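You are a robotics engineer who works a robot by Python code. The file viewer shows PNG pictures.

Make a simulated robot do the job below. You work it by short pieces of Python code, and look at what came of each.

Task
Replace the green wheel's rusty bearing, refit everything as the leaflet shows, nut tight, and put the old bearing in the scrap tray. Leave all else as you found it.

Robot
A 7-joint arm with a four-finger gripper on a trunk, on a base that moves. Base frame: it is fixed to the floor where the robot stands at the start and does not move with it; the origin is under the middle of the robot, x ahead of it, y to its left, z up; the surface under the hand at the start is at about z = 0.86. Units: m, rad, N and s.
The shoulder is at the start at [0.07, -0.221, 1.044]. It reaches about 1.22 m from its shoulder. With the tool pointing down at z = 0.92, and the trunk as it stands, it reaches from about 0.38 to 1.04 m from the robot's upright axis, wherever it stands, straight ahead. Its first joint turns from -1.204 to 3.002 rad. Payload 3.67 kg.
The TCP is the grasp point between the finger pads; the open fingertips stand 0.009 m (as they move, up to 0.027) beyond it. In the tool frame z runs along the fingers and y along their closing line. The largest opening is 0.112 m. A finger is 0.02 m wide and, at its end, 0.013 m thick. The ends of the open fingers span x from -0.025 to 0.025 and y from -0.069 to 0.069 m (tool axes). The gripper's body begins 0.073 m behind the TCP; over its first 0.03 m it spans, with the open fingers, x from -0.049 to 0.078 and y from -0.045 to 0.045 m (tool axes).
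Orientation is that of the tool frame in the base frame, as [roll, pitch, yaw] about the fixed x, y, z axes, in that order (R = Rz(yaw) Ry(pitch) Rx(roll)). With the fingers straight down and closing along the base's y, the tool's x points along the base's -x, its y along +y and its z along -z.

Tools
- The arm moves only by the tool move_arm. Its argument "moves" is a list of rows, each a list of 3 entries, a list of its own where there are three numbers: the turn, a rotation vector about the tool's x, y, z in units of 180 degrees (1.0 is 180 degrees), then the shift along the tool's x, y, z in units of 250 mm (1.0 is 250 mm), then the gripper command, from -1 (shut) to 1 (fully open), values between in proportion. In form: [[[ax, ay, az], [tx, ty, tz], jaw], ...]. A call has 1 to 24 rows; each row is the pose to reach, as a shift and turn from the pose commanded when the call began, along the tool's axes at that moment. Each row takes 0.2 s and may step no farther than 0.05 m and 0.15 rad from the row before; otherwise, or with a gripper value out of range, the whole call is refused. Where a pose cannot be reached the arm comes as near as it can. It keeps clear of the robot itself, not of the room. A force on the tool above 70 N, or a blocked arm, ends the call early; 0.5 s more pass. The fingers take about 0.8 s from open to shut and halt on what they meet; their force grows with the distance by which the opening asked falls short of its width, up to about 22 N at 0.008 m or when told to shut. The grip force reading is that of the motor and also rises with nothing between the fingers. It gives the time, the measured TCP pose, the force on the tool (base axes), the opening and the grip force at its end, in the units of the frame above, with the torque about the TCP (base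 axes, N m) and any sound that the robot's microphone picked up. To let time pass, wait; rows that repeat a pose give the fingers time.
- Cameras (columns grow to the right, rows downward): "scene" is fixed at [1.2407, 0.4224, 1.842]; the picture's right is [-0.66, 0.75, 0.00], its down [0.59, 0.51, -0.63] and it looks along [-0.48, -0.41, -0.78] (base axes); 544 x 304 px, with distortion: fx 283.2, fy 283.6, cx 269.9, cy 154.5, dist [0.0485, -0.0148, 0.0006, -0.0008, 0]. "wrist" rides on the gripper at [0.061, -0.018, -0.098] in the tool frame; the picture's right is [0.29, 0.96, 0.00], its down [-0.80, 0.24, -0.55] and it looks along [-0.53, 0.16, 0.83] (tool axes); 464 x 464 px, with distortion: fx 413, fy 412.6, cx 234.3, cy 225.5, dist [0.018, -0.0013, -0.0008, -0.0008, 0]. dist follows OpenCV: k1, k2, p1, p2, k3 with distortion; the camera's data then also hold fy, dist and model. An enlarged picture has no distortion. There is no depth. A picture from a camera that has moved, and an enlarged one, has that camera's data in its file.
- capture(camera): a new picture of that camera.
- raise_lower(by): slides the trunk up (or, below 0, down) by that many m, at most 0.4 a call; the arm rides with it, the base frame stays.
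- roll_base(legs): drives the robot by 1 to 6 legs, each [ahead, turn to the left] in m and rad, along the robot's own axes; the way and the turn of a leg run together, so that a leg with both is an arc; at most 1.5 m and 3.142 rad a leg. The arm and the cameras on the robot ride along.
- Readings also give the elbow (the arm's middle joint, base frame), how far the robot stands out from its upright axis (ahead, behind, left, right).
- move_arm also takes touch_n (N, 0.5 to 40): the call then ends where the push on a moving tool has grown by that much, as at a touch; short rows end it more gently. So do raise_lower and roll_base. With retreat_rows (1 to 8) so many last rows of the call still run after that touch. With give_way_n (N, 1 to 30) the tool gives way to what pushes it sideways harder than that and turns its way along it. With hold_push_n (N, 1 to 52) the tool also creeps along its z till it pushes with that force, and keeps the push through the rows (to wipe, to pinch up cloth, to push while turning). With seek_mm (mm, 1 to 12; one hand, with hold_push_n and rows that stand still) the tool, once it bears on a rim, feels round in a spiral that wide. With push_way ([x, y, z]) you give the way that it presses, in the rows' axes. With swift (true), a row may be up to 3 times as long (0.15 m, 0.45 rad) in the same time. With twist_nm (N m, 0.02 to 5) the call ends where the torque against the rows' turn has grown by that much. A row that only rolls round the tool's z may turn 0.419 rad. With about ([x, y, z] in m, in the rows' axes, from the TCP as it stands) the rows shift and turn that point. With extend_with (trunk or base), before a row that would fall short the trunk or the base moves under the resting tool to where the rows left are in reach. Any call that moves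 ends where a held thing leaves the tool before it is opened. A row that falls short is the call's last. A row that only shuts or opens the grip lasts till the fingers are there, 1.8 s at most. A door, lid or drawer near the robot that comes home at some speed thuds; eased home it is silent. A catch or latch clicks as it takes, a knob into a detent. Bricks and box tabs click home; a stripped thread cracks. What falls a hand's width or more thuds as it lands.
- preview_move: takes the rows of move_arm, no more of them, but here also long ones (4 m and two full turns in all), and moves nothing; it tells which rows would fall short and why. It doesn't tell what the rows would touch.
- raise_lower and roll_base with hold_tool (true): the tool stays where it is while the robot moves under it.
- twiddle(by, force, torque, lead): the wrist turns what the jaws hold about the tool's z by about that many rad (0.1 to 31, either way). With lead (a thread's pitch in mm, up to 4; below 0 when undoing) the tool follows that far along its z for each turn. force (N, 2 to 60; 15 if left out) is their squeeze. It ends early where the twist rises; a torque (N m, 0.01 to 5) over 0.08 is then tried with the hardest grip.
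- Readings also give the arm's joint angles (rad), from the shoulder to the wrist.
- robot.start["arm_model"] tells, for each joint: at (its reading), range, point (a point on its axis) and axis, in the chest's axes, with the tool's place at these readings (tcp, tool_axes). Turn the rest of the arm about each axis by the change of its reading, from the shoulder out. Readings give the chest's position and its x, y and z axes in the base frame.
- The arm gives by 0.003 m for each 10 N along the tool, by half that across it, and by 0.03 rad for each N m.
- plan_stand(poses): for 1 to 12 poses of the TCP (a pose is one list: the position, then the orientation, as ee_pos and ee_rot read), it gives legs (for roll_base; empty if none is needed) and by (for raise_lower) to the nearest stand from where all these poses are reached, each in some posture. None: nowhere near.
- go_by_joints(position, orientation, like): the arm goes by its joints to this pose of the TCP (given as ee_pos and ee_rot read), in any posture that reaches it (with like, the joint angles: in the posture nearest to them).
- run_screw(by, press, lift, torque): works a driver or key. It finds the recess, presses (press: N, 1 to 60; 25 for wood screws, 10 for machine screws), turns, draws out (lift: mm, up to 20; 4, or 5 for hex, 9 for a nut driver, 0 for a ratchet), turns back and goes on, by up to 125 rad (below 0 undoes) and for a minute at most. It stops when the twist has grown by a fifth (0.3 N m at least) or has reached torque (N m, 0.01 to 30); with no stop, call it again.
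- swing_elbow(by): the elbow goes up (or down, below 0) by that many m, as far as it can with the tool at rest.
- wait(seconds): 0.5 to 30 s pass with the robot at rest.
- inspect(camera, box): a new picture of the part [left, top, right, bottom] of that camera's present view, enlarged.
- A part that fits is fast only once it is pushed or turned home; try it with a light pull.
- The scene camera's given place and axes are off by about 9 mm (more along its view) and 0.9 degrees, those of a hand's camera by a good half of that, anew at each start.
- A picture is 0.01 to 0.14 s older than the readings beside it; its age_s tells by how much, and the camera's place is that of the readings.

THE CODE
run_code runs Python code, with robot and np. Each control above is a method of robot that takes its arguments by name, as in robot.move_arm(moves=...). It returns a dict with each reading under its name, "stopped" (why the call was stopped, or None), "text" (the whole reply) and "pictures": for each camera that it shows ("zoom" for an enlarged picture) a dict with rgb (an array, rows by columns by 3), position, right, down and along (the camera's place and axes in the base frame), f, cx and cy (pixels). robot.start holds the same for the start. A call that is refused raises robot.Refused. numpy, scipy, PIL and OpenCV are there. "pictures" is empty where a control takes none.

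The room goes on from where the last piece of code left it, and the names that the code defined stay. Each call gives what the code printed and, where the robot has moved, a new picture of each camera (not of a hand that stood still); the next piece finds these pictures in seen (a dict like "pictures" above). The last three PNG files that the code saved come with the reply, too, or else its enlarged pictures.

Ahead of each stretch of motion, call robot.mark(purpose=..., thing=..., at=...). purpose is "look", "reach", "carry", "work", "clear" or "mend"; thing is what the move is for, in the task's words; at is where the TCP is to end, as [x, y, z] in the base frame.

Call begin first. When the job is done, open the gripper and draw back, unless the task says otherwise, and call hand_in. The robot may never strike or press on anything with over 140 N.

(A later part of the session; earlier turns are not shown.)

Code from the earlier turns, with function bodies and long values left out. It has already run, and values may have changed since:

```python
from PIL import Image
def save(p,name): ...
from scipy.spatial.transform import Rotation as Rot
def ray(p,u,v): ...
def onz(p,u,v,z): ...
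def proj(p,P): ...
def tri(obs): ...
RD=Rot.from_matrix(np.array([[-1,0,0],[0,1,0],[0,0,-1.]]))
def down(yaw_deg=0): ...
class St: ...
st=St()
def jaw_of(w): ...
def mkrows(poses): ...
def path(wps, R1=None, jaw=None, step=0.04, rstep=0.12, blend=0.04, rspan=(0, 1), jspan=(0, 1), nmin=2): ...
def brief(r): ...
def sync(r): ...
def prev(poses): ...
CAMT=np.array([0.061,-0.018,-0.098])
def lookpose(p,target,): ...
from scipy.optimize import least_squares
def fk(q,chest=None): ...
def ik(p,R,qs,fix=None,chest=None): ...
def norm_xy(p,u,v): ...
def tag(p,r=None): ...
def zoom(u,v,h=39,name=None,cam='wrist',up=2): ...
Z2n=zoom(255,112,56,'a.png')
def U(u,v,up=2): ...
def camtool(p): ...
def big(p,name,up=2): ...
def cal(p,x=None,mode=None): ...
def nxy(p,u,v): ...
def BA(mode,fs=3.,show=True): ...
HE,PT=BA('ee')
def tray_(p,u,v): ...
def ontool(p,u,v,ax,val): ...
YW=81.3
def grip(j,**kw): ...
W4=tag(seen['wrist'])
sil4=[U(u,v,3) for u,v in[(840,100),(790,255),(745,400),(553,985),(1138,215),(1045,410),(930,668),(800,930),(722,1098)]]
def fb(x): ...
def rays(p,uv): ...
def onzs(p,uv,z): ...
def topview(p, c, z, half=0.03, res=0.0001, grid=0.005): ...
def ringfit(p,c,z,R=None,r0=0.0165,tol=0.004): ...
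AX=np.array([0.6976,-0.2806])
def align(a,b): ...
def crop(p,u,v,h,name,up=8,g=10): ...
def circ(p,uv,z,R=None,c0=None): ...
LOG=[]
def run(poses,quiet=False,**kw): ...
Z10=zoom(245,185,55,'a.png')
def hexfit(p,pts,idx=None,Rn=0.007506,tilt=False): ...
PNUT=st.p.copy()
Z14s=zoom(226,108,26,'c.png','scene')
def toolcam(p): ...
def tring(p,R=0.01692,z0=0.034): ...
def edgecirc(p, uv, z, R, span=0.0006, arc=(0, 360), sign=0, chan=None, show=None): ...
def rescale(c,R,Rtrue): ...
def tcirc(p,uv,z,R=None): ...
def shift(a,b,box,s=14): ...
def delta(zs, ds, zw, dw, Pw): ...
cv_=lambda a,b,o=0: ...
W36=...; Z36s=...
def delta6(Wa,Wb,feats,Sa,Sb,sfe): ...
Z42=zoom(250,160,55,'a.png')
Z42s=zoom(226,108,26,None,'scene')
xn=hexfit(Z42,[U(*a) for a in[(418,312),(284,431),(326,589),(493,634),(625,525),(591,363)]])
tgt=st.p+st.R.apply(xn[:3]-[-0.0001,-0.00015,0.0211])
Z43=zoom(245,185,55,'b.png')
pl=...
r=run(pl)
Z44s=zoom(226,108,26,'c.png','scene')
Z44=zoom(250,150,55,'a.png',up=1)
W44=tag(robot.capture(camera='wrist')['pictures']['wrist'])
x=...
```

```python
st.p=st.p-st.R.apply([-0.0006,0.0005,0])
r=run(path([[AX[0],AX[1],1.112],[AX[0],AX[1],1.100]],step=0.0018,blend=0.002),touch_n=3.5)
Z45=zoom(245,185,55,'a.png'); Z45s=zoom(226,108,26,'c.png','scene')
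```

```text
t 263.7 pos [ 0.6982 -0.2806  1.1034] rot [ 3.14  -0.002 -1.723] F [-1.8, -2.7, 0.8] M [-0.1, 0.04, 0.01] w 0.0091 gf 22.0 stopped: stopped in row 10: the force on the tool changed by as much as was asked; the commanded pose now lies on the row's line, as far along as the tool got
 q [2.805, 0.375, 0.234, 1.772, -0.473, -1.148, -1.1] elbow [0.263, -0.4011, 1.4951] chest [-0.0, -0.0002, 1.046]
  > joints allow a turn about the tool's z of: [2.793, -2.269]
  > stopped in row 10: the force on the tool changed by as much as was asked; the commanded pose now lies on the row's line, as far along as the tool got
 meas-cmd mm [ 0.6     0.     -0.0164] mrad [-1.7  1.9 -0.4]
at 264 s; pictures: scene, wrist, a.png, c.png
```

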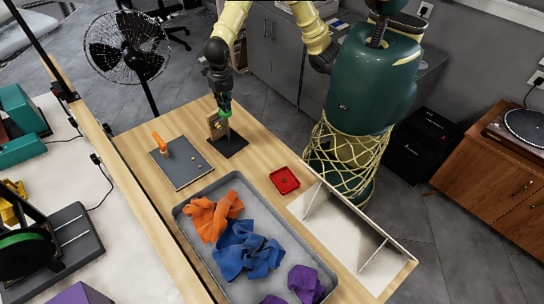

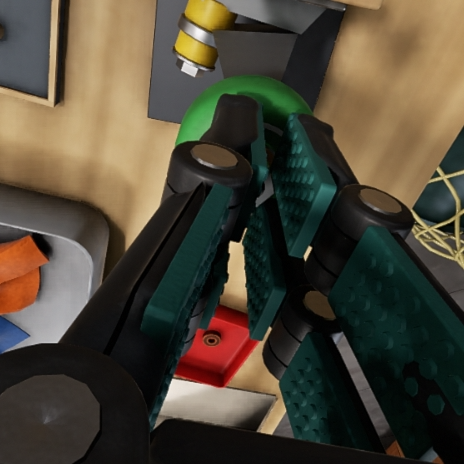

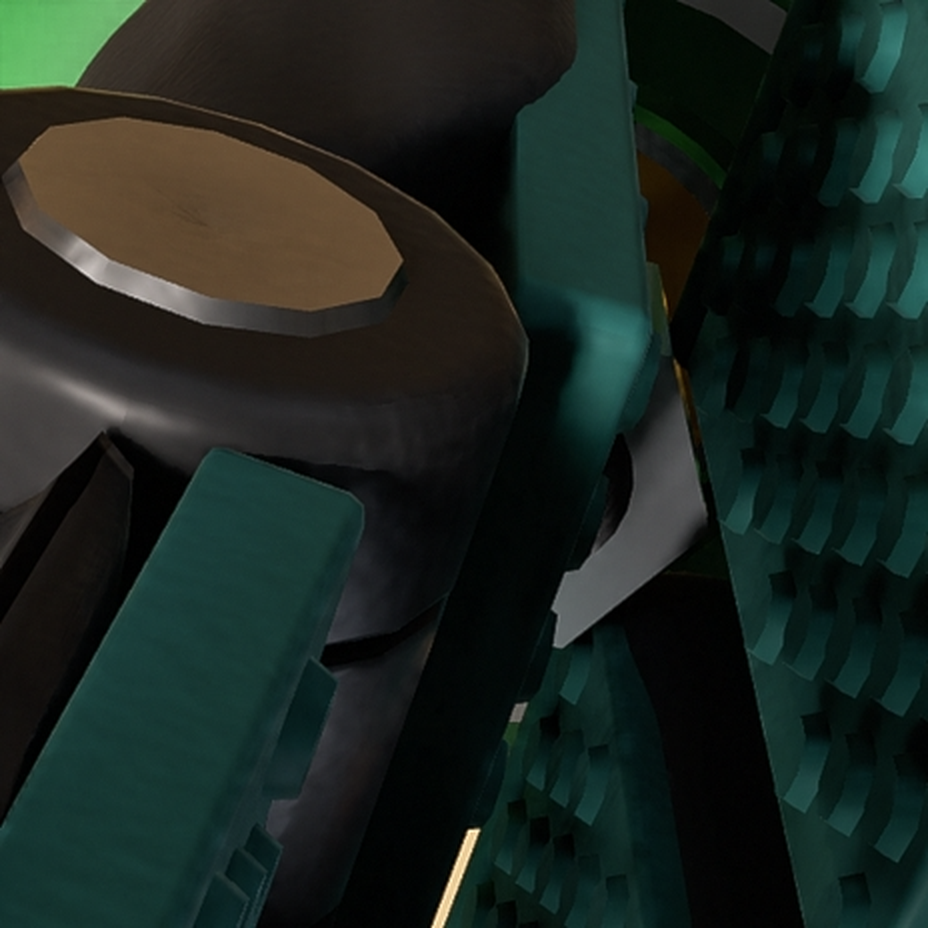

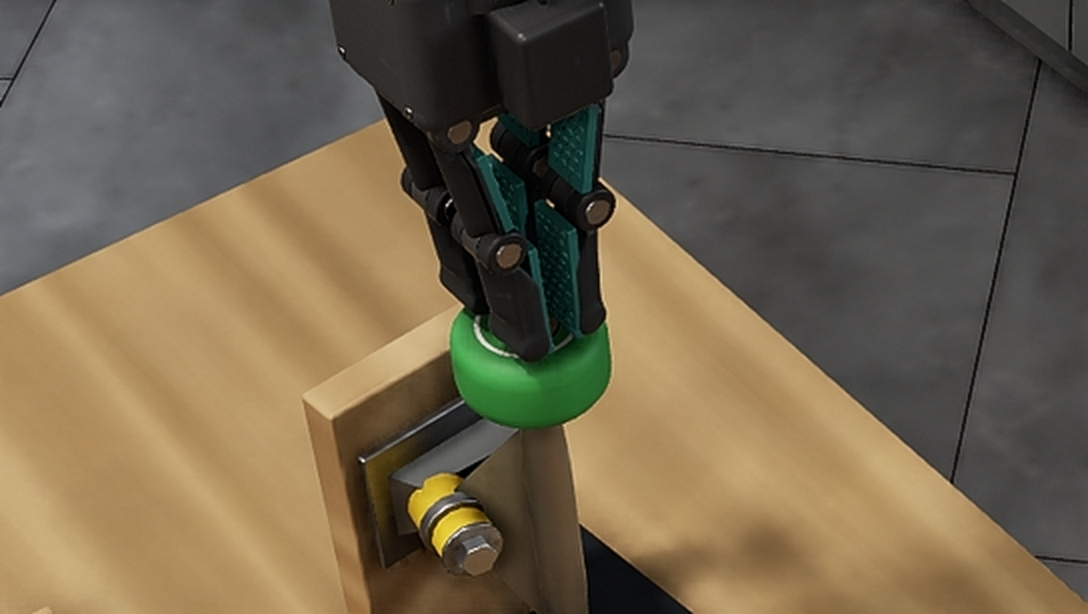

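```python
robot.mark(purpose='work',thing='nut, run down by hand',at=[AX[0],AX[1],1.099])
st.p=st.p+[0.0004,0.0006,0]
pp=np.array([AX[0],AX[1],st.p[2]-0.001])
r=run([(pp,st.R,-1.0)])
r=robot.twiddle(by=31,force=15,lead=1.25,torque=0.12); st.last=r; brief(r); sync(r); st.jaw=jaw_of(r['gripper_width'])
Z46=zoom(245,185,55,'a.png'); Z46s=zoom(226,108,26,'c.png','scene')
```

```text
t 264.0 pos [ 0.6982 -0.2806  1.1034] rot [ 3.139 -0.004 -1.725] F [-0.1, -2.8, 0.5] M [-0.15, 0.08, -0.02] w 0.0091 gf 22.2 stopped: None
 q [2.805, 0.375, 0.234, 1.772, -0.473, -1.15, -1.1] elbow [0.263, -0.4011, 1.4951] chest [-0.0, -0.0002, 1.046]
  > joints allow a turn about the tool's z of: [2.793, -2.269]
 meas-cmd mm [0.6    0.     0.9836] mrad [-3.6  3.2 -2.4]
t 324.9 pos [ 0.6973 -0.28    1.0991] rot [-3.141 -0.006  2.099] F [0.4, -1.1, 0.2] M [0.0, 0.02, 0.01] w 0.0152 gf 0.0 stopped: None
 q [2.786, -0.188, -0.291, 1.777, 0.314, -1.093, 0.677] elbow [0.2835, -0.1347, 1.5148] chest [0.0002, 0.0001, 1.046]
  > mean force: [0.68, -0.44, -0.17]
  > fingers rolled: 24.435
  > strokes: 9
at 325 s; pictures: scene, wrist, a.png, c.png
```

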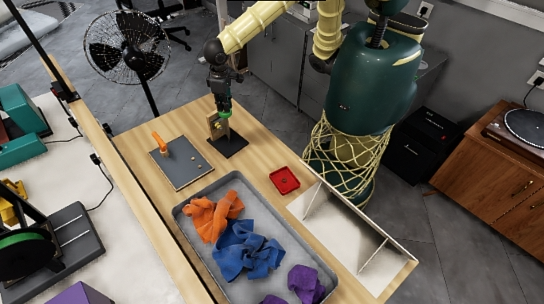

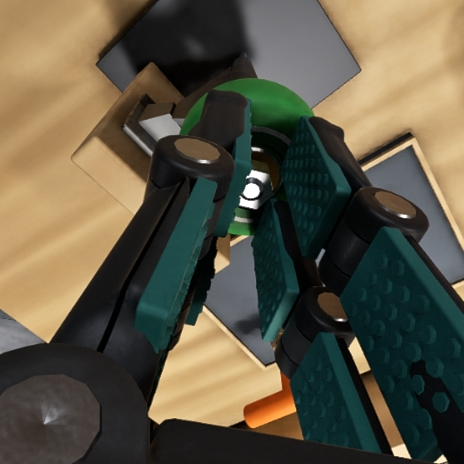

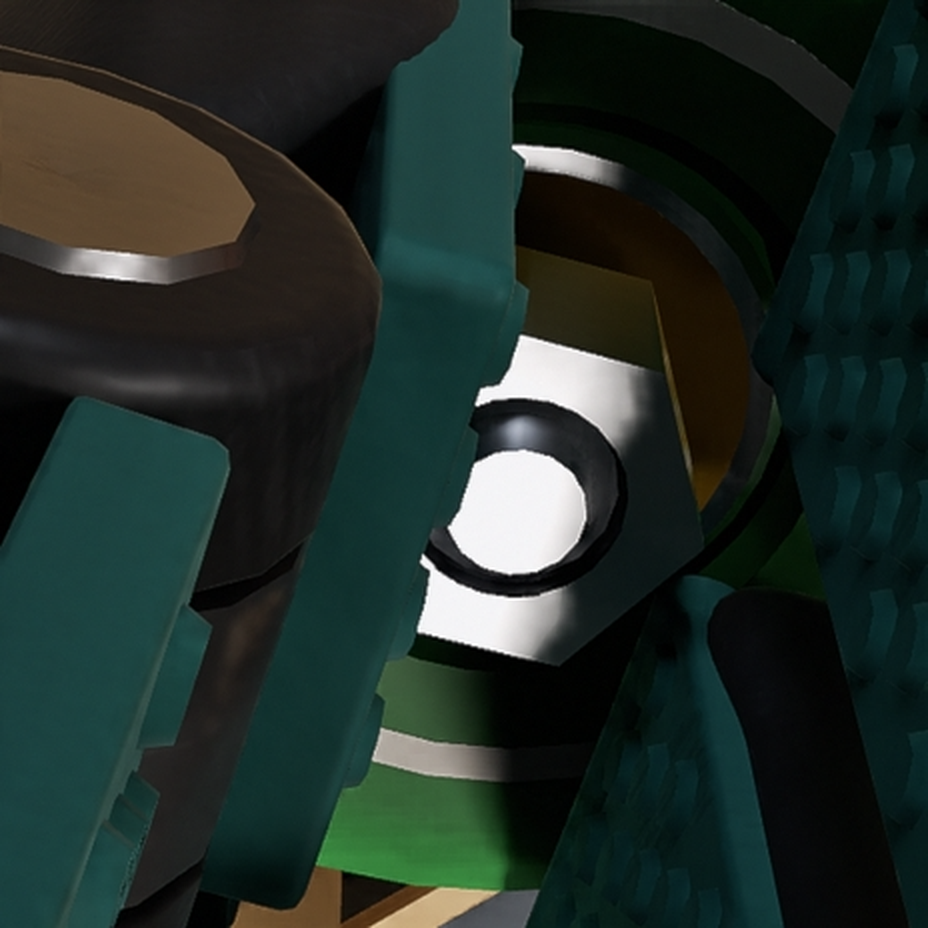

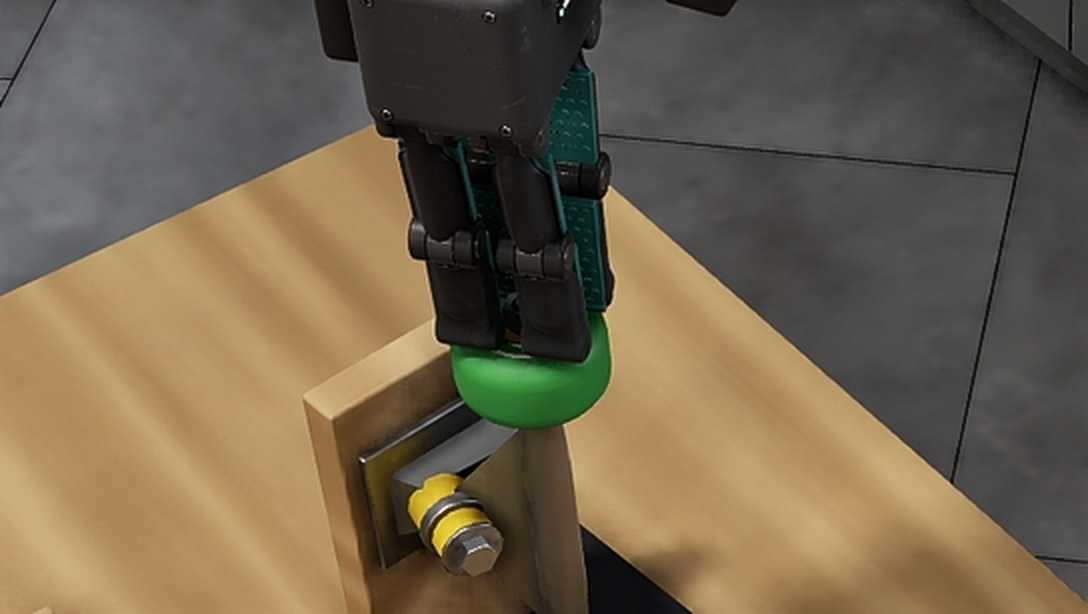

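```python
xn=hexfit(Z46,[U(*a) for a in[(557,666),(704,546),(663,372)]],[3,4,5])
def protr(Z,ua,ub,z,arc):
    a,_=edgecirc(Z,U(*ua),z,0.0026,sign=-1,span=0.0004,arc=arc); b,_=edgecirc(Z,U(*ub),z,0.00425,sign=1,span=0.0003,arc=arc)
    o=CAMT+HE[:3]; h=(b-o)[:2]; print('tip above nut, mm',1000*((a-b)[:2]@h)/(h@h)*(z-o[2]))
protr(Z46,(517,512),(515,497),0.0212,(-30,230)); protr(Z10,(518,481),(517,472),0.020,(-30,230)); protr(Z2n,(473,557),(473,549),0.088,(0,360))
W46=tag(seen['wrist'])
YW2=YW-180; PW2=np.array([0.9320,-0.4358,0.957])
pl=path([st.p+[0,0,0.06],[0.90,-0.415,1.13],[PW2[0],PW2[1],1.015]],down(YW2),jaw=jaw_of(0.05),blend=0.08,rspan=(0.12,0.85),jspan=(0,0.6),step=0.035)
pv=prev(pl)
if 'every row' in pv['text']:
    robot.mark(purpose='reach',thing='T-wrench',at=PW2.tolist())
    r=run(pl); W47=tag(robot.capture(camera='wrist')['pictures']['wrist']); big(W47,'a.png',3); Z47s=zoom(226,108,26,'c.png','scene')
```

```text
hex centre mm [-0.4059 -0.3409 20.1416] corner deg 29.222529844458016 tilt [] rms 0.011295246502241924
circle mm [-1.4564  0.1543] z 21.2 R 2.645 med res 0.019
circle mm [-0.9081 -0.0423] z 21.2 R 4.214 med res 0.015
tip above nut, mm 1.0777089506841275
circle mm [ 0.367  -0.4291] z 20.0 R 2.612 med res 0.018
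circle mm [ 0.7383 -0.5732] z 20.0 R 4.193 med res 0.014
tip above nut, mm 0.7504334586827601
circle mm [-1.5825  5.0305] z 88.0 R 2.611 med res 0.018
circle mm [-1.1833  4.8449] z 88.0 R 4.2 med res 0.015
tip above nut, mm 1.240520845633765
16 rows: every row is in reach
t 328.6 pos [ 0.9328 -0.4353  1.0143] rot [-3.138 -0.005  1.427] F [0.4, -0.3, -0.6] M [-0.01, 0.04, 0.04] w 0.0484 gf 0.0 stopped: None
 q [2.224, 0.012, -0.503, 1.018, 0.407, -1.297, 1.267] elbow [0.5007, -0.2439, 1.3359] chest [0.0001, 0.0001, 1.046]
  > joints allow a turn about the tool's z of: [1.92, -4.887]
 meas-cmd mm [ 0.8  0.5 -0.7] mrad [5.5 2.8 8.1]
at 329 s; pictures: scene, wrist, a.png, c.png
```

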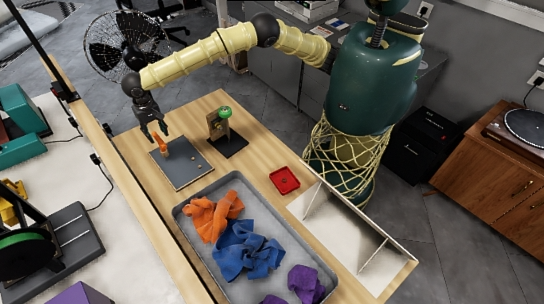

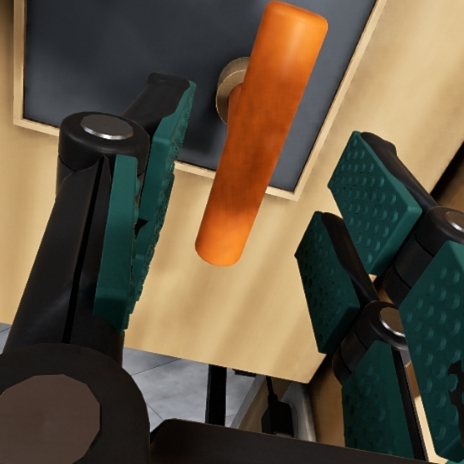

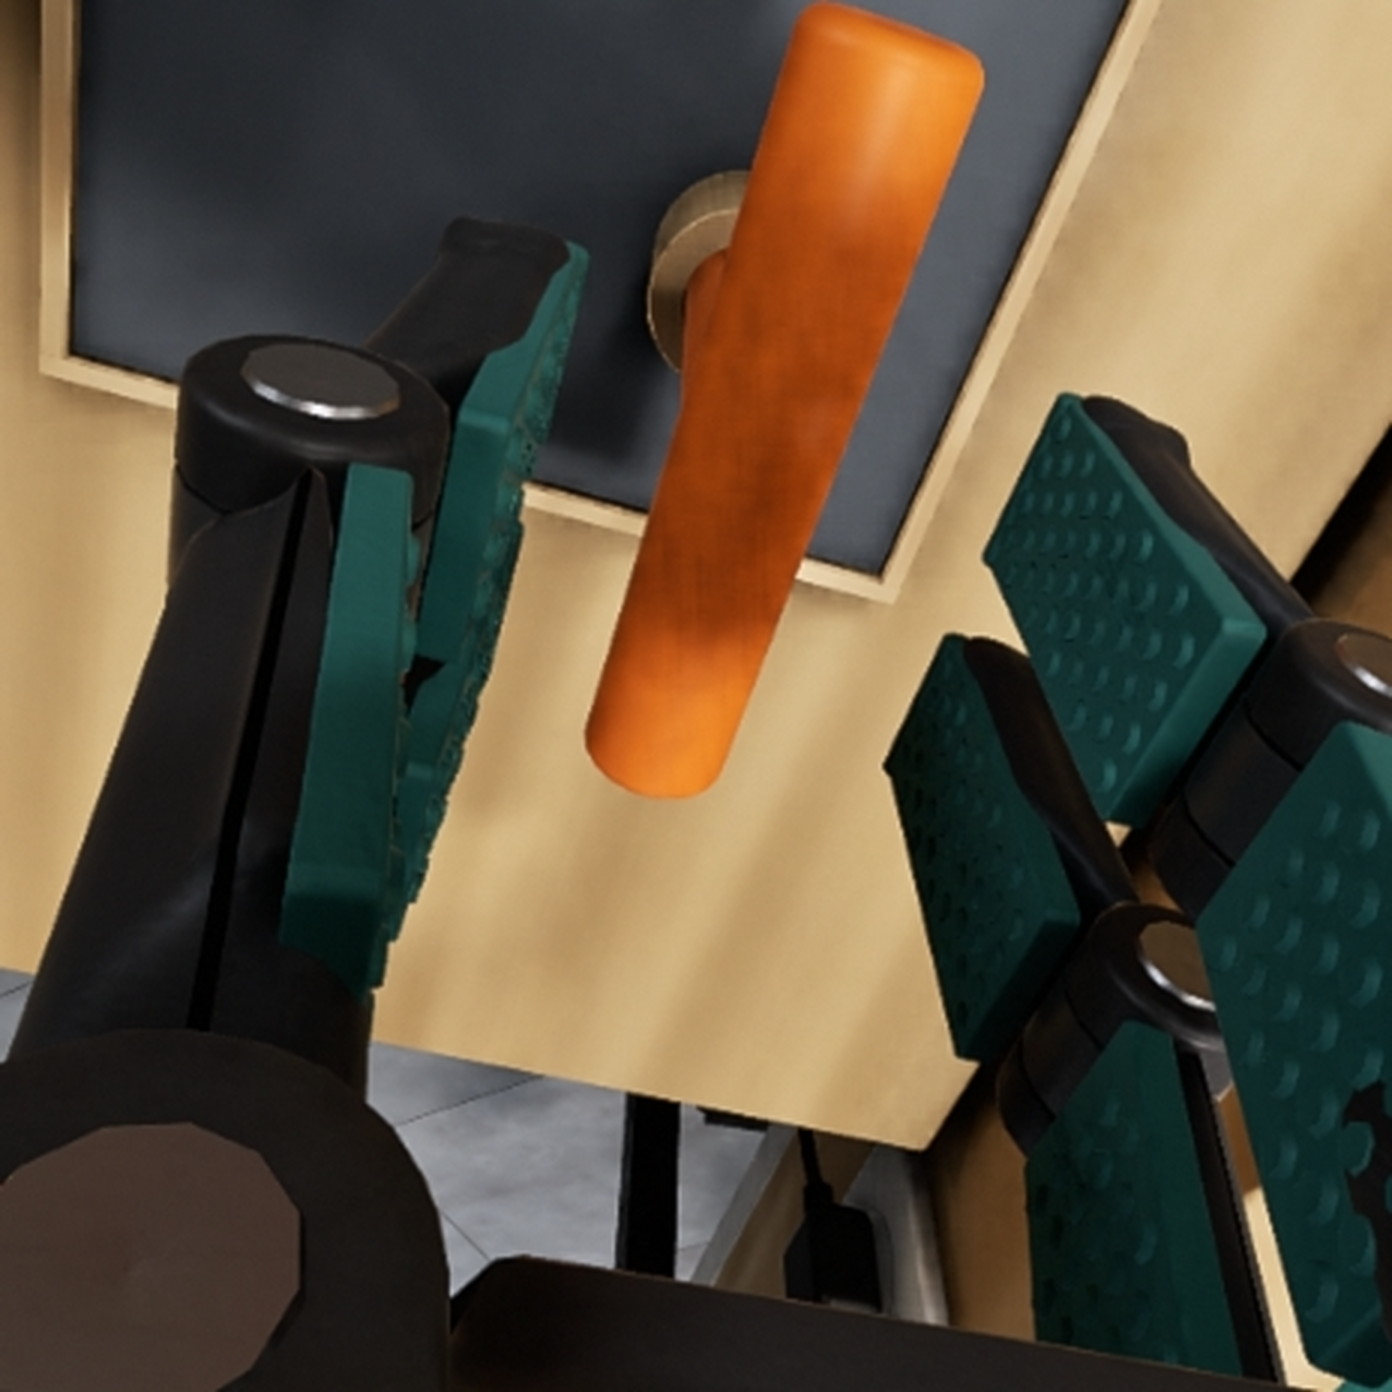

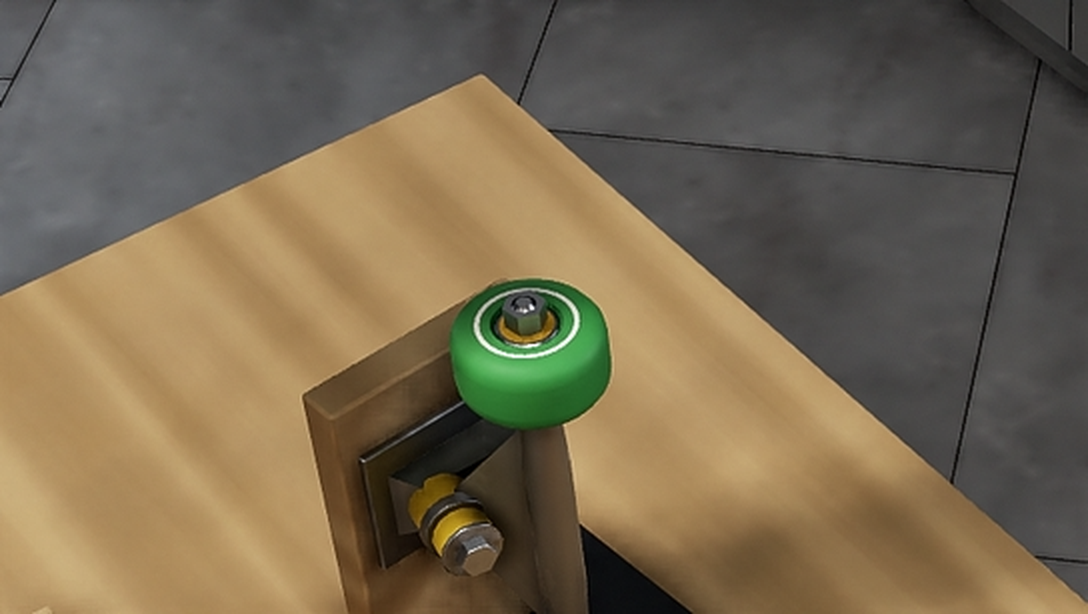

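```python
s47=[U(u,v,3) for u,v in[(793,35),(752,170),(668,465),(640,550),(590,715),(980,95),(920,255),(850,440),(795,580),(727,755)]]
def barfit(W,sil,z,R=None):
    def fb(x):
        c=np.array([0,x[0],z if R is None else x[2]]);a=np.array([1,x[1],0]);e=[]
        for u,v in sil:
            o,d=tray_(W,u,v);n=np.cross(a,d);e.append(abs((o-c)@n)/np.linalg.norm(n)-(R or x[2]))
        return np.array(e)*1000
    s=least_squares(fb,[0,0,0.01 if R is None else z]);print(s.x*1000,np.round(s.fun,2)); return s.x
for z in(0.0505,0.052):
    xb=barfit(W47,s47,z); E=np.array([ontool(W47,*U(u,v,3),2,z) for u,v in[(582,748),(715,786),(802,5),(988,72)]]); print(E*1000,E.mean(0)*1000)
print('holder',tcirc(W47,[U(*a,3) for a in[(740,206),(700,217),(668,245),(650,290),(657,340),(680,371)]],1.0145-0.898,0.016))
barfit(W4,sil4,-0.007)
```

```text
[ 0.9099  1.1248 10.3332] [ 0.07  0.16 -0.31  0.    0.07 -0.06  0.06  0.15 -0.01 -0.15]
[[-50.9495  -9.334   50.5   ]
 [-52.2404  11.2981  50.5   ]
 [ 48.3052  -9.4742  50.5   ]
 [ 47.959   11.4408  50.5   ]] [-1.7314  0.9827 50.5   ]
[ 1.1566  1.1248 10.4398] [ 0.07  0.16 -0.31  0.    0.08 -0.06  0.06  0.16 -0.01 -0.15]
[[-52.0682  -9.1936  52.    ]
 [-53.3724  11.6514  52.    ]
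 [ 48.2107  -9.3352  52.    ]
 [ 47.8608  11.7956  52.    ]] [-2.3423  1.2295 52.    ]
holder (array([-0.9033,  1.5504]), 16.0, 0.028)
[-0.0995  1.3977 10.4559] [ 0.1   0.07 -0.09 -0.09 -0.01 -0.08  0.37 -0.16 -0.11]
at 329 s; pictures: none, as the robot has not moved
```

```python
Rg=st.R*align(np.array([0,0,1.]),np.array([0.001,0.0003,0.0645])); tgt=st.p+st.R.apply([-0.002,0.0012,0.0515])+Rg.apply([0,0,0.007]); print(tgt)
r=run(path([tgt],Rg,jaw=jaw_of(0.036),step=0.02)+[(tgt,Rg,-1.0)]); PW2=tgt.copy(); RG2=Rg
assert 0.017<r['gripper_width']<0.023
Z48s=zoom(160,140,26,None,'scene'); Z48w=zoom(235,85,45); W48=tag(robot.capture(camera='wrist')['pictures']['wrist'])
dr=np.mean([l[2] for l in LOG[-2:]],0)*0.7; dp=np.mean([l[1] for l in LOG[-2:]],0)*0.7; st.R=Rot.from_rotvec(dr)*st.R; st.p=st.p+dp
pl=[(st.p+[0,0,0.003],st.R,-1.0)]+path([st.p+[0,0,0.17],[0.80,-0.35,1.21],[AX[0],AX[1],1.21],[AX[0],AX[1],1.176]],down(1.1),blend=0.09,rspan=(0.2,0.9),step=0.035)[1:]
pv=prev(pl)
if 'every row' in pv['text']:
    robot.mark(purpose='carry',thing='T-wrench to the nut',at=[AX[0],AX[1],1.158])
    r=run(pl); Z49w=zoom(235,85,45,'a.png'); Z49s=zoom(226,103,26,None,'scene'); W49=tag(robot.capture(camera='wrist')['pictures']['wrist']); cf=crop(Z49s,260,170,45,'c.png',12)
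```

```text
[ 0.9329 -0.4379  0.9565]
t 331.0 pos [ 0.9336 -0.4365  0.9551] rot [ 3.139 -0.018  1.425] F [-0.3, -0.9, -0.6] M [-0.05, 0.0, 0.0] w 0.0191 gf 21.2 stopped: None
 q [2.18, 0.012, -0.497, 1.063, 0.443, -1.21, 1.241] elbow [0.5139, -0.2454, 1.3154] chest [0.0003, -0.0004, 1.0458]
  > joints allow a turn about the tool's z of: [1.92, -4.887]
 meas-cmd mm [ 0.6677  1.3562 -1.4009] mrad [2.8 1.7 6. ]
28 rows: every row is in reach
t 337.5 pos [ 0.6964 -0.2791  1.1762] rot [-3.141  0.006 -3.131] F [-0.2, 0.9, -1.0] M [-0.03, -0.04, -0.02] w 0.0191 gf 21.7 stopped: None
 q [2.882, 0.0, -0.112, 1.686, 0.031, -1.192, -0.131] elbow [0.2411, -0.2241, 1.5371] chest [0.0004, -0.001, 1.0454]
  > joints allow a turn about the tool's z of: [1.047, -3.665]
 meas-cmd mm [-1.2  1.5  0.2] mrad [-0.5 -6.  -8.6]
at 337 s; pictures: scene, wrist, a.png, c.png
```

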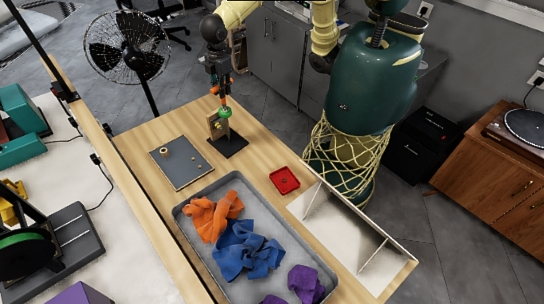

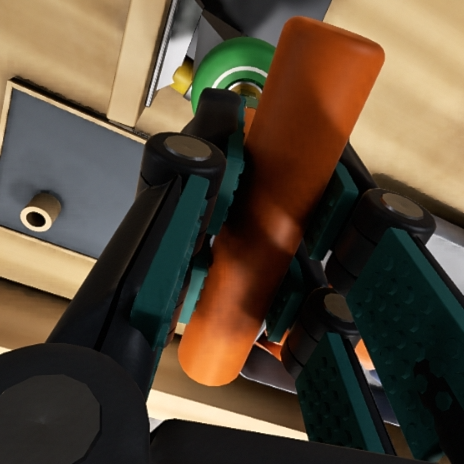

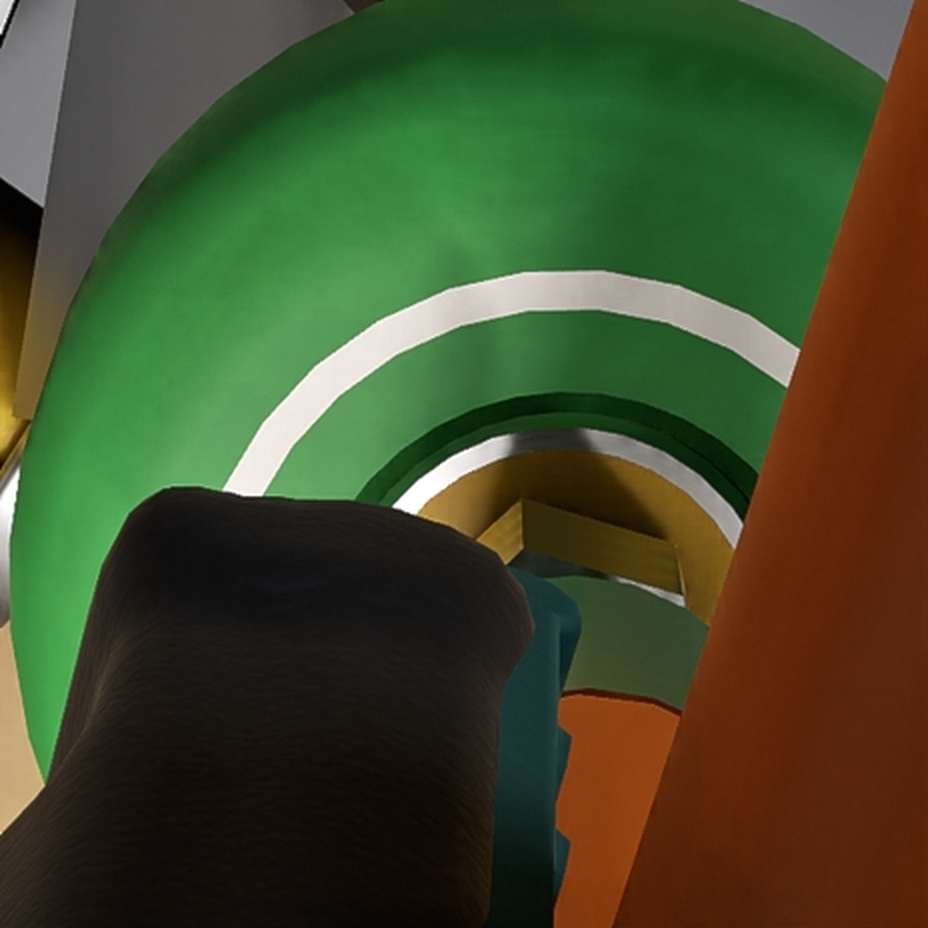

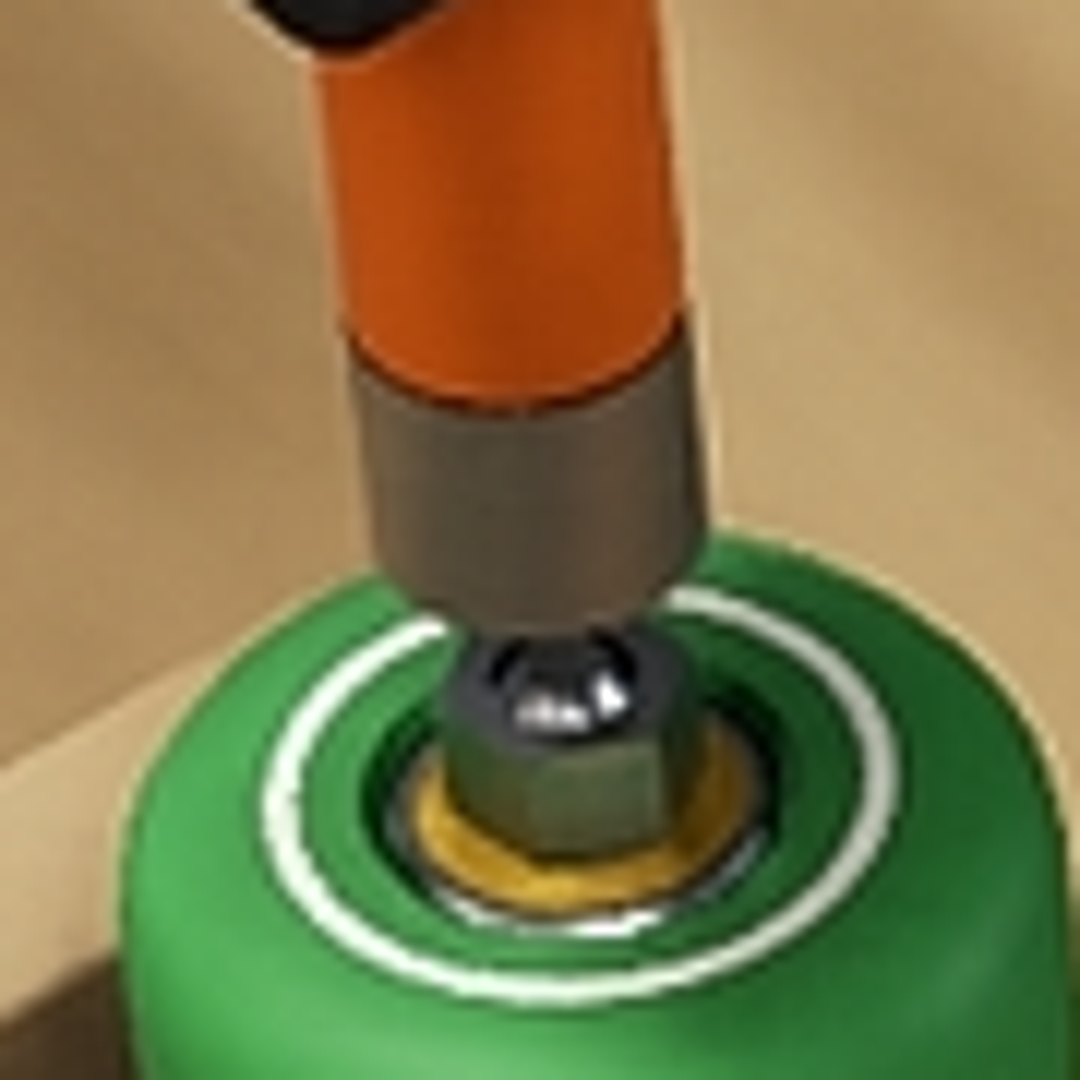

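```python
sk=[U(*a) for a in[(553,578),(590,576),(630,584),(670,602),(706,625)]]; col=[U(*a) for a in[(563,693),(590,690),(625,692),(655,699),(680,710)]]
print('socket',tcirc(Z49w,sk,0.0875,0.0095))
xr=tring(Z49w,z0=0.1062); print(edgecirc(Z49w,proj(toolcam(Z49w),[xr[0],xr[1],xr[2]+0.0015]),0.1077,0.0094,chan=[1,0,-1],sign=-1,arc=(-65,35),span=0.0005))
nc=np.array([ontool(Z49w,*U(*a),2,0.0984) for a in[(524,549),(684,596)]]); e=nc[1]-nc[0]; print(nc*1000,np.linalg.norm(e),np.degrees(np.arctan2(e[0],e[1])),'nut centre',(nc.mean(0)-np.array([e[1],-e[0],0])/np.linalg.norm(e)*0.0065)*1000)
q=cal(Z49s); a=onz(q,*cf(541,531),1.0887); b=onz(q,*cf(564,673),1.0778); print('scene socket-nut',(a-b)*1000, st.R.inv().apply(a-b)*1000)
prev([(np.r_[AX,1.176-0.017*min(1,k/2)],down(1.1-6*max(0,k-2)),-1.0) for k in range(1,25)])
```

```text
socket (array([-0.1802, -0.7945]), 9.5, 0.041)
ring mm [  0.1496  -0.5668 105.4473] 6261 0.3159980559890493
circle mm [-0.0017 -0.6716] z 107.7 R 9.437 med res 0.021
(array([-0.    , -0.0007,  0.1077]), np.float64(0.009437488048331234))
[[ 6.6271 -4.5756 98.4   ]
 [ 6.6576  2.954  98.4   ]] 0.007529655874828986 0.2317589041093165 nut centre [ 0.1424 -0.7845 98.4   ]
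scene socket-nut [ 0.4798  0.3396 10.9   ] [ -0.4862   0.3304 -10.9   ]
24 rows: every row is in reach
at 337 s; pictures: scene, wrist
```

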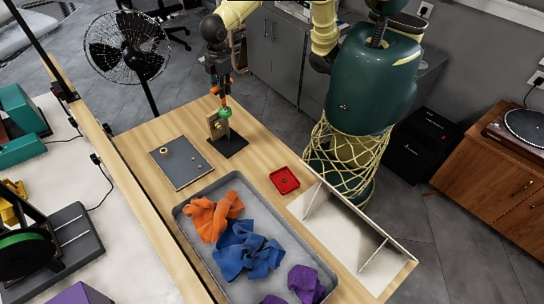

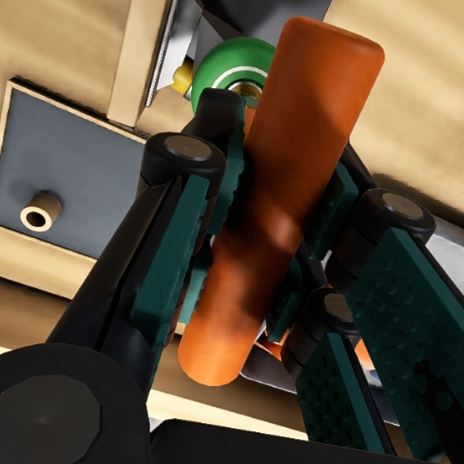

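```python
tip2=np.array([-0.0002,-0.0007,0.0875])
st.R=Rot.from_rotvec([0,-0.003,-0.004])*st.R
st.p=np.r_[AX,1.0778]-st.R.apply([0.00015,-0.0008,0.0984]); print(st.p)
YT=0.9
def wpose(yaw,ztip): R=down(yaw); return (np.r_[AX,ztip]-R.apply(tip2),R,-1.0)
robot.mark(purpose='work',thing='nut, tightened with the T-wrench',at=wpose(YT,1.0685)[0].tolist())
r=run([wpose(YT,z) for z in np.linspace(1.086,1.0675,9)],touch_n=6)
Z50w=zoom(235,85,45,'a.png',up=1); Z50s=zoom(226,103,26,'c.png','scene')
```

```text
[ 0.6974 -0.2798  1.1762]
t 339.5 pos [ 0.698  -0.2806  1.1554] rot [-3.138  0.003 -3.124] F [0.5, -0.2, 3.6] M [0.0, -0.03, 0.0] w 0.0191 gf 21.5 stopped: None
 q [2.869, 0.0, -0.11, 1.712, 0.028, -1.155, -0.134] elbow [0.2462, -0.224, 1.5361] chest [0.0003, -0.0011, 1.0454]
  > joints allow a turn about the tool's z of: [1.047, -3.665]
 meas-cmd mm [ 0.611  -0.6968  0.4   ] mrad [-3.5 -3.1  1.9]
at 340 s; pictures: scene, wrist, a.png, c.png
```

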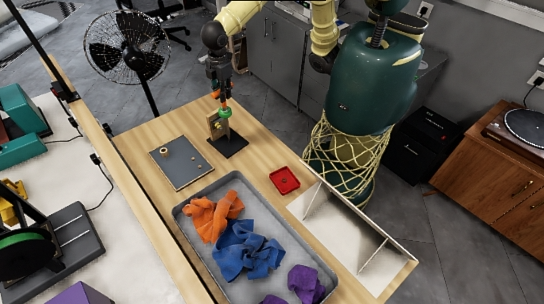

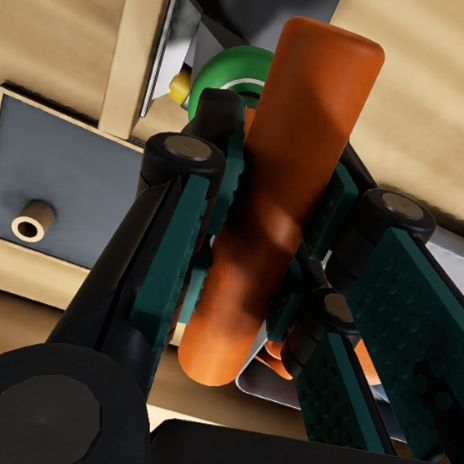

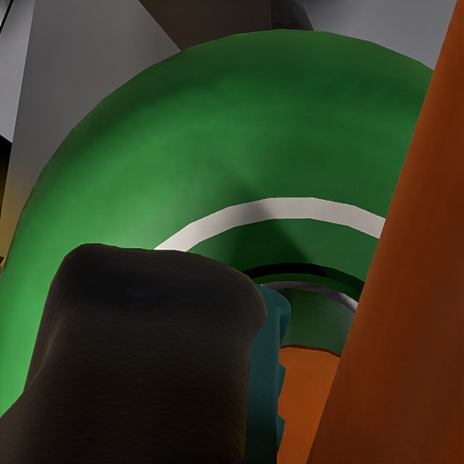

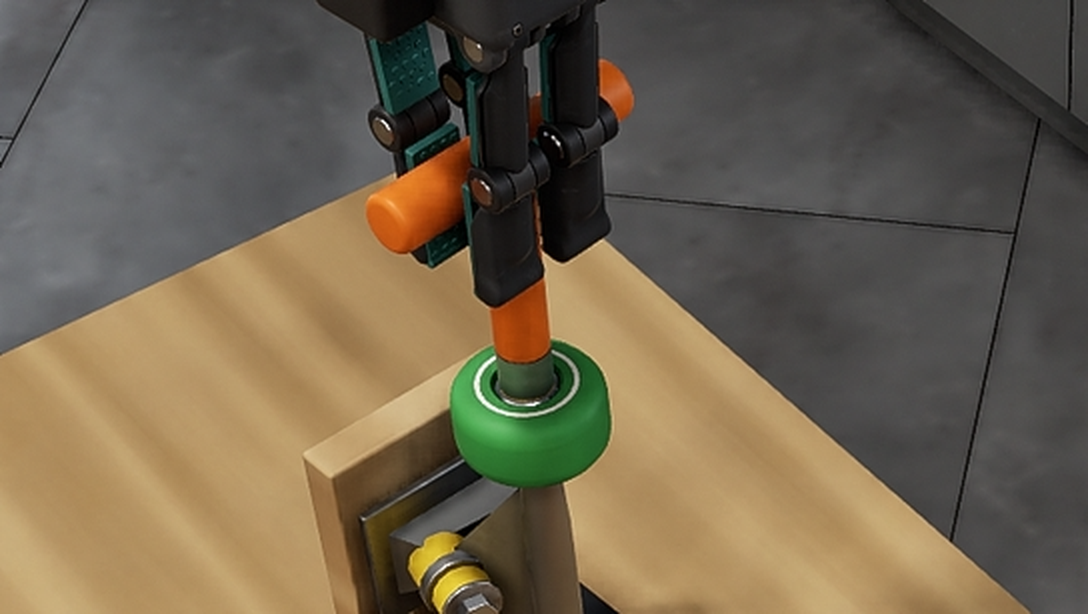

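```python
def yawof(R): return np.degrees((R*RD.inv()).as_euler('zyx')[0])
r=run([wpose(YT-3.5*k,1.0675) for k in range(1,25)],twist_nm=0.6)
print('yaw',yawof(Rot.from_euler('xyz',r['ee_rot'])),yawof(st.R))
Z51w=zoom(235,85,45,'a.png',up=1); Z51s=zoom(226,103,26,'c.png','scene')
```

```text
t 343.0 pos [ 0.6976 -0.2793  1.1548] rot [-3.139  0.002  2.322] F [-1.5, -1.3, -2.4] M [-0.08, 0.12, 0.01] w 0.0196 gf 22.0 stopped: stopped in row 16: the torque grew by the amount asked; the commanded pose is now the measured one
 q [2.826, -0.19, -0.302, 1.709, 0.284, -1.192, 0.475] elbow [0.2653, -0.1343, 1.5243] chest [0.0002, -0.0011, 1.0456]
  > joints allow a turn about the tool's z of: [0.349, -4.538]
  > stopped in row 16: the torque grew by the amount asked; the commanded pose is now the measured one
 meas-cmd mm [0. 0. 0.] mrad [0. 0. 0.]
yaw -46.95929947086726 -46.95929947086726
at 343 s; pictures: scene, wrist, a.png, c.png
```

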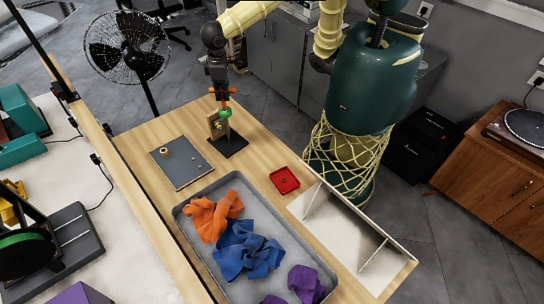

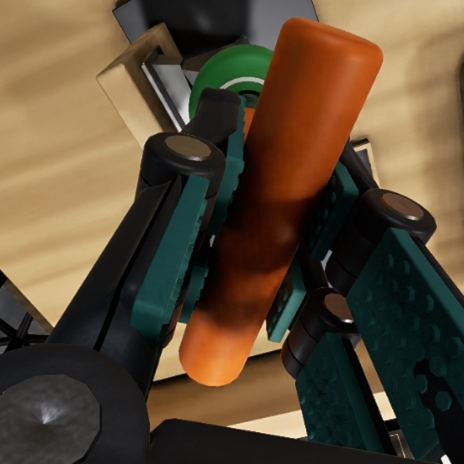

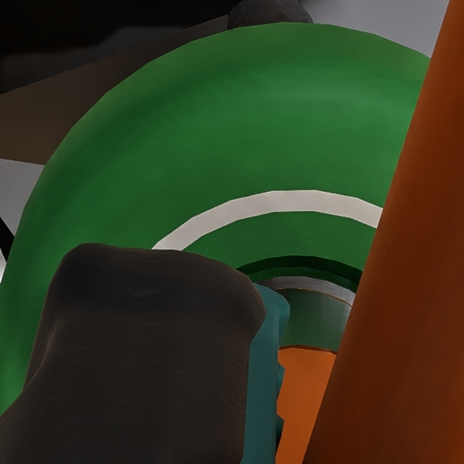

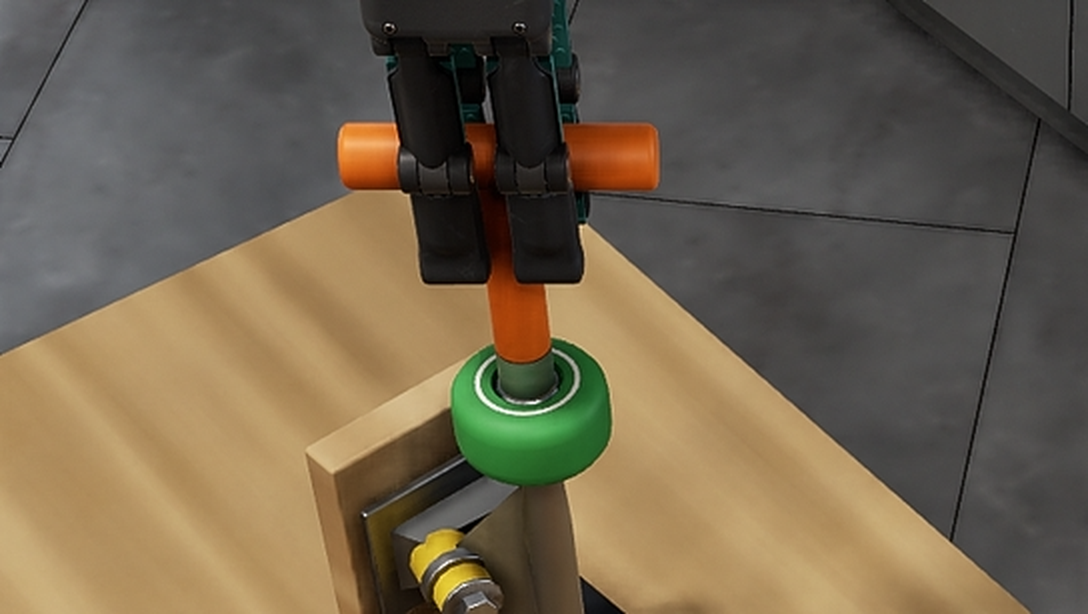

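```python
Z52s=zoom(185,160,26,None,'scene'); Z52t=zoom(286,170,34,None,'scene'); z=robot.inspect(camera='scene',box=[195,98,255,158])['pictures']['zoom']; Z52b=tag(z)
old=np.array(Image.open('pics/003_zoom.png').convert('RGB')); Zo=dict(Z52b); Zo['rgb']=old
Image.fromarray(np.hstack([old[:,150:420],z['rgb'][:,150:420]])).resize((1620,921),Image.LANCZOS).save('a.png')
A=[];B=[];q=cal(Z52b)
for box,zz in[((166,200,190,226),0.871),((380,215,404,244),0.871),((162,78,194,108),1.023),((232,142,262,170),0.965)]:
    s,c=shift(Zo,Z52b,box,8); uv=np.array([(box[0]+box[2])/2,(box[1]+box[3])/2]); A.append(onz(q,*uv,zz)[:2]);B.append(onz(q,*(uv+s),zz)[:2]); print(s,c,A[-1],(B[-1]-A[-1])*1000)
A=np.array(A)-AX;B=np.array(B)-AX
s=least_squares(lambda x:(A+x[:2]+x[2]*A[:,::-1]*[-1,1]-B).ravel()*1000,np.zeros(3));print('shift mm',s.x[:2]*1000,'turn deg',np.degrees(s.x[2]),s.fun.round(2))
```

```text
[ 1.5616 -1.7879] 0.9752548336982727 [ 0.755  -0.3677] [-2.3511 -0.6199]
[0.8193 0.6517] 0.9831172823905945 [ 0.6412 -0.2126] [0.0697 1.0751]
[ 1.3529 -1.5009] 0.9732510447502136 [ 0.7442 -0.3447] [-1.8951 -0.5439]
[ 0.8528 -0.9696] 0.9781703352928162 [ 0.7209 -0.2982] [-1.2435 -0.3146]
shift mm [-0.9681  0.1712] turn deg -0.879674558986847 [ 0.05 -0.09  0.01 -0.04 -0.06 -0.    0.01  0.13]
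at 343 s; pictures: a.png
```

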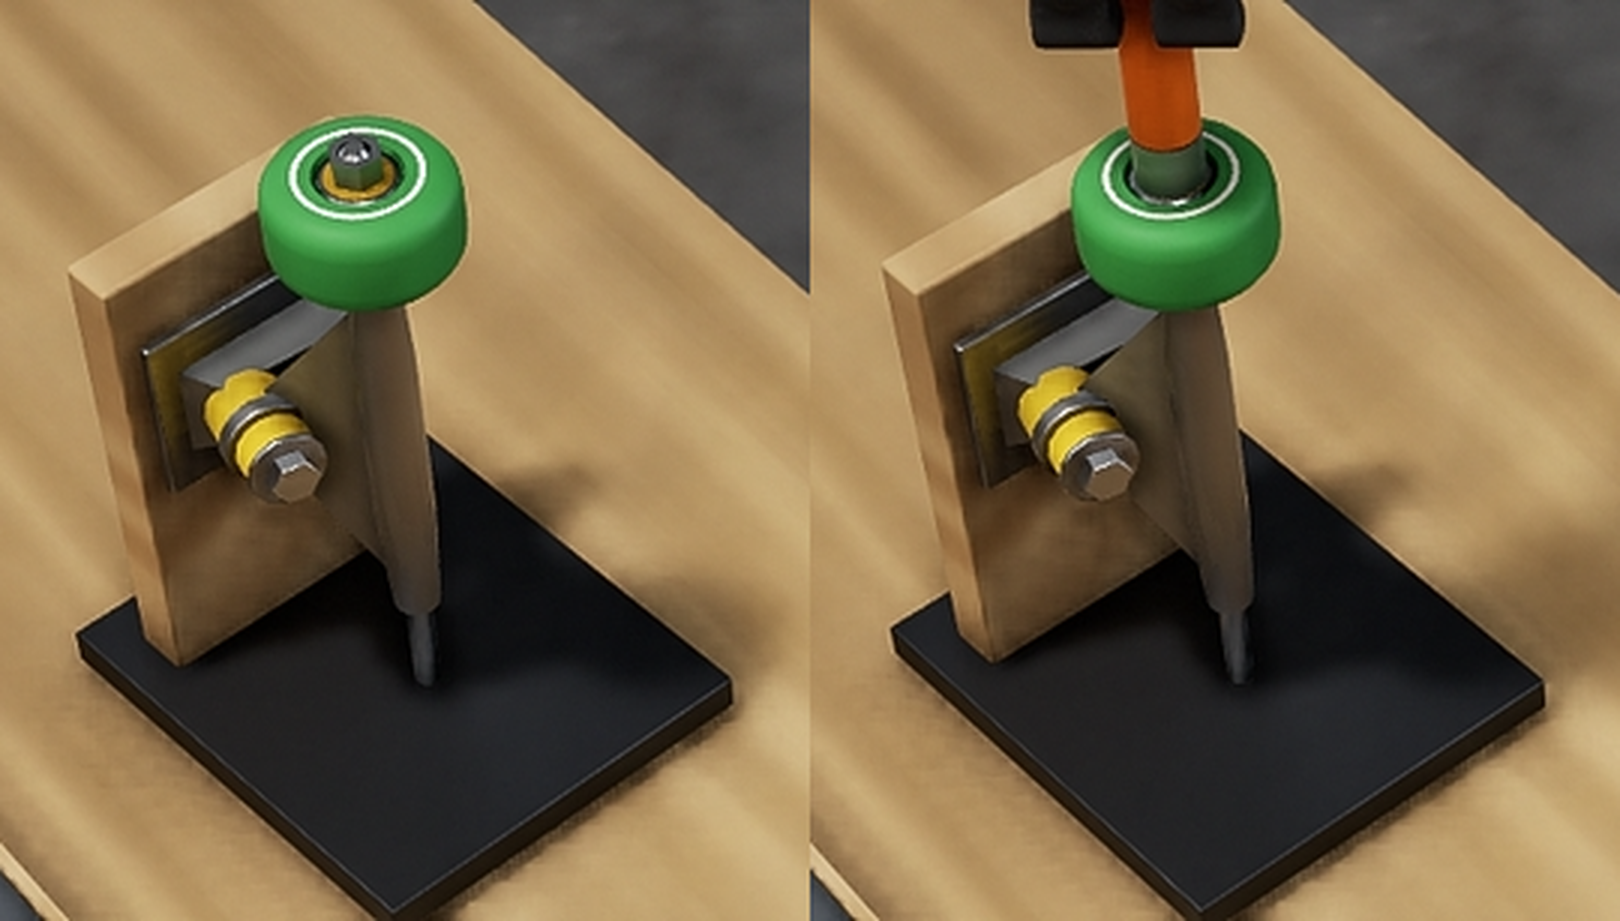

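```python
p0=st.p+[-0.0005,-0.0005,0]; R0=st.R
r=run([(p0-[0,0,z],R0,-1.0) for z in(0.002,0.004,0.005)])
tw=st.p+R0.apply(tip2); pl=[]
for k in range(1,17):
    R=Rot.from_euler('z',-1.0*k,degrees=True)*R0; pl.append((tw-R.apply(tip2),R,-1.0))
r=run(pl,twist_nm=1.0)
print('yaw',yawof(Rot.from_euler('xyz',r['ee_rot'])),yawof(st.R))
def standmove():
    Z=tag(robot.inspect(camera='scene',box=[195,98,255,158])['pictures']['zoom']);A=[];B=[];q=cal(Z)
    for box,zz in[((166,200,190,226),0.871),((380,215,404,244),0.871),((162,78,194,108),1.023),((232,142,262,170),0.965)]:
        s,c=shift(Zo,Z,box,20); uv=np.array([(box[0]+box[2])/2,(box[1]+box[3])/2]); A.append(onz(q,*uv,zz)[:2]);B.append(onz(q,*(uv+s),zz)[:2])
    A=np.array(A)-AX;B=np.array(B)-AX
    s=least_squares(lambda x:(A+x[:2]+x[2]*A[:,::-1]*[-1,1]-B).ravel()*1000,np.zeros(3));print('stand shift mm',s.x[:2]*1000,'turn deg',np.degrees(s.x[2]),s.fun.round(2)); return s.x
sm=standmove(); Z53w=zoom(235,85,45,'a.png',up=1); Z53s=zoom(226,103,26,'c.png','scene')
```

```text
t 343.7 pos [ 0.6973 -0.2796  1.1547] rot [3.14  0.    2.325] F [-0.2, 0.3, 9.6] M [0.1, 0.1, 0.04] w 0.0196 gf 21.7 stopped: None
 q [2.827, -0.187, -0.3, 1.712, 0.286, -1.187, 0.471] elbow [0.261, -0.134, 1.5226] chest [-0.0005, -0.0011, 1.0454]
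  > joints allow a turn about the tool's z of: [0.349, -4.538]
 meas-cmd mm [0.2 0.2 4.9] mrad [ 4.3 -1.7  3. ]
t 345.6 pos [ 0.6975 -0.2826  1.1556] rot [-3.14  -0.007  2.29 ] F [-3.3, -3.0, 0.3] M [0.09, 0.07, 0.34] w 0.0198 gf 21.9 stopped: stopped in row 6: the torque grew by the amount asked; the commanded pose is now the measured one
 q [2.822, -0.19, -0.307, 1.705, 0.295, -1.201, 0.497] elbow [0.2629, -0.1317, 1.5244] chest [-0.0002, -0.0015, 1.045]
  > joints allow a turn about the tool's z of: [0.175, -4.538]
  > stopped in row 6: the torque grew by the amount asked; the commanded pose is now the measured one
 meas-cmd mm [0. 0. 0.] mrad [0. 0. 0.]
yaw -48.79304741336568 -48.79304741336568
stand shift mm [-0.9748  0.1766] turn deg -0.8797033384101248 [ 0.05 -0.09 -0.   -0.02 -0.06  0.01  0.    0.1 ]
at 346 s; pictures: scene, wrist, a.png, c.png
```

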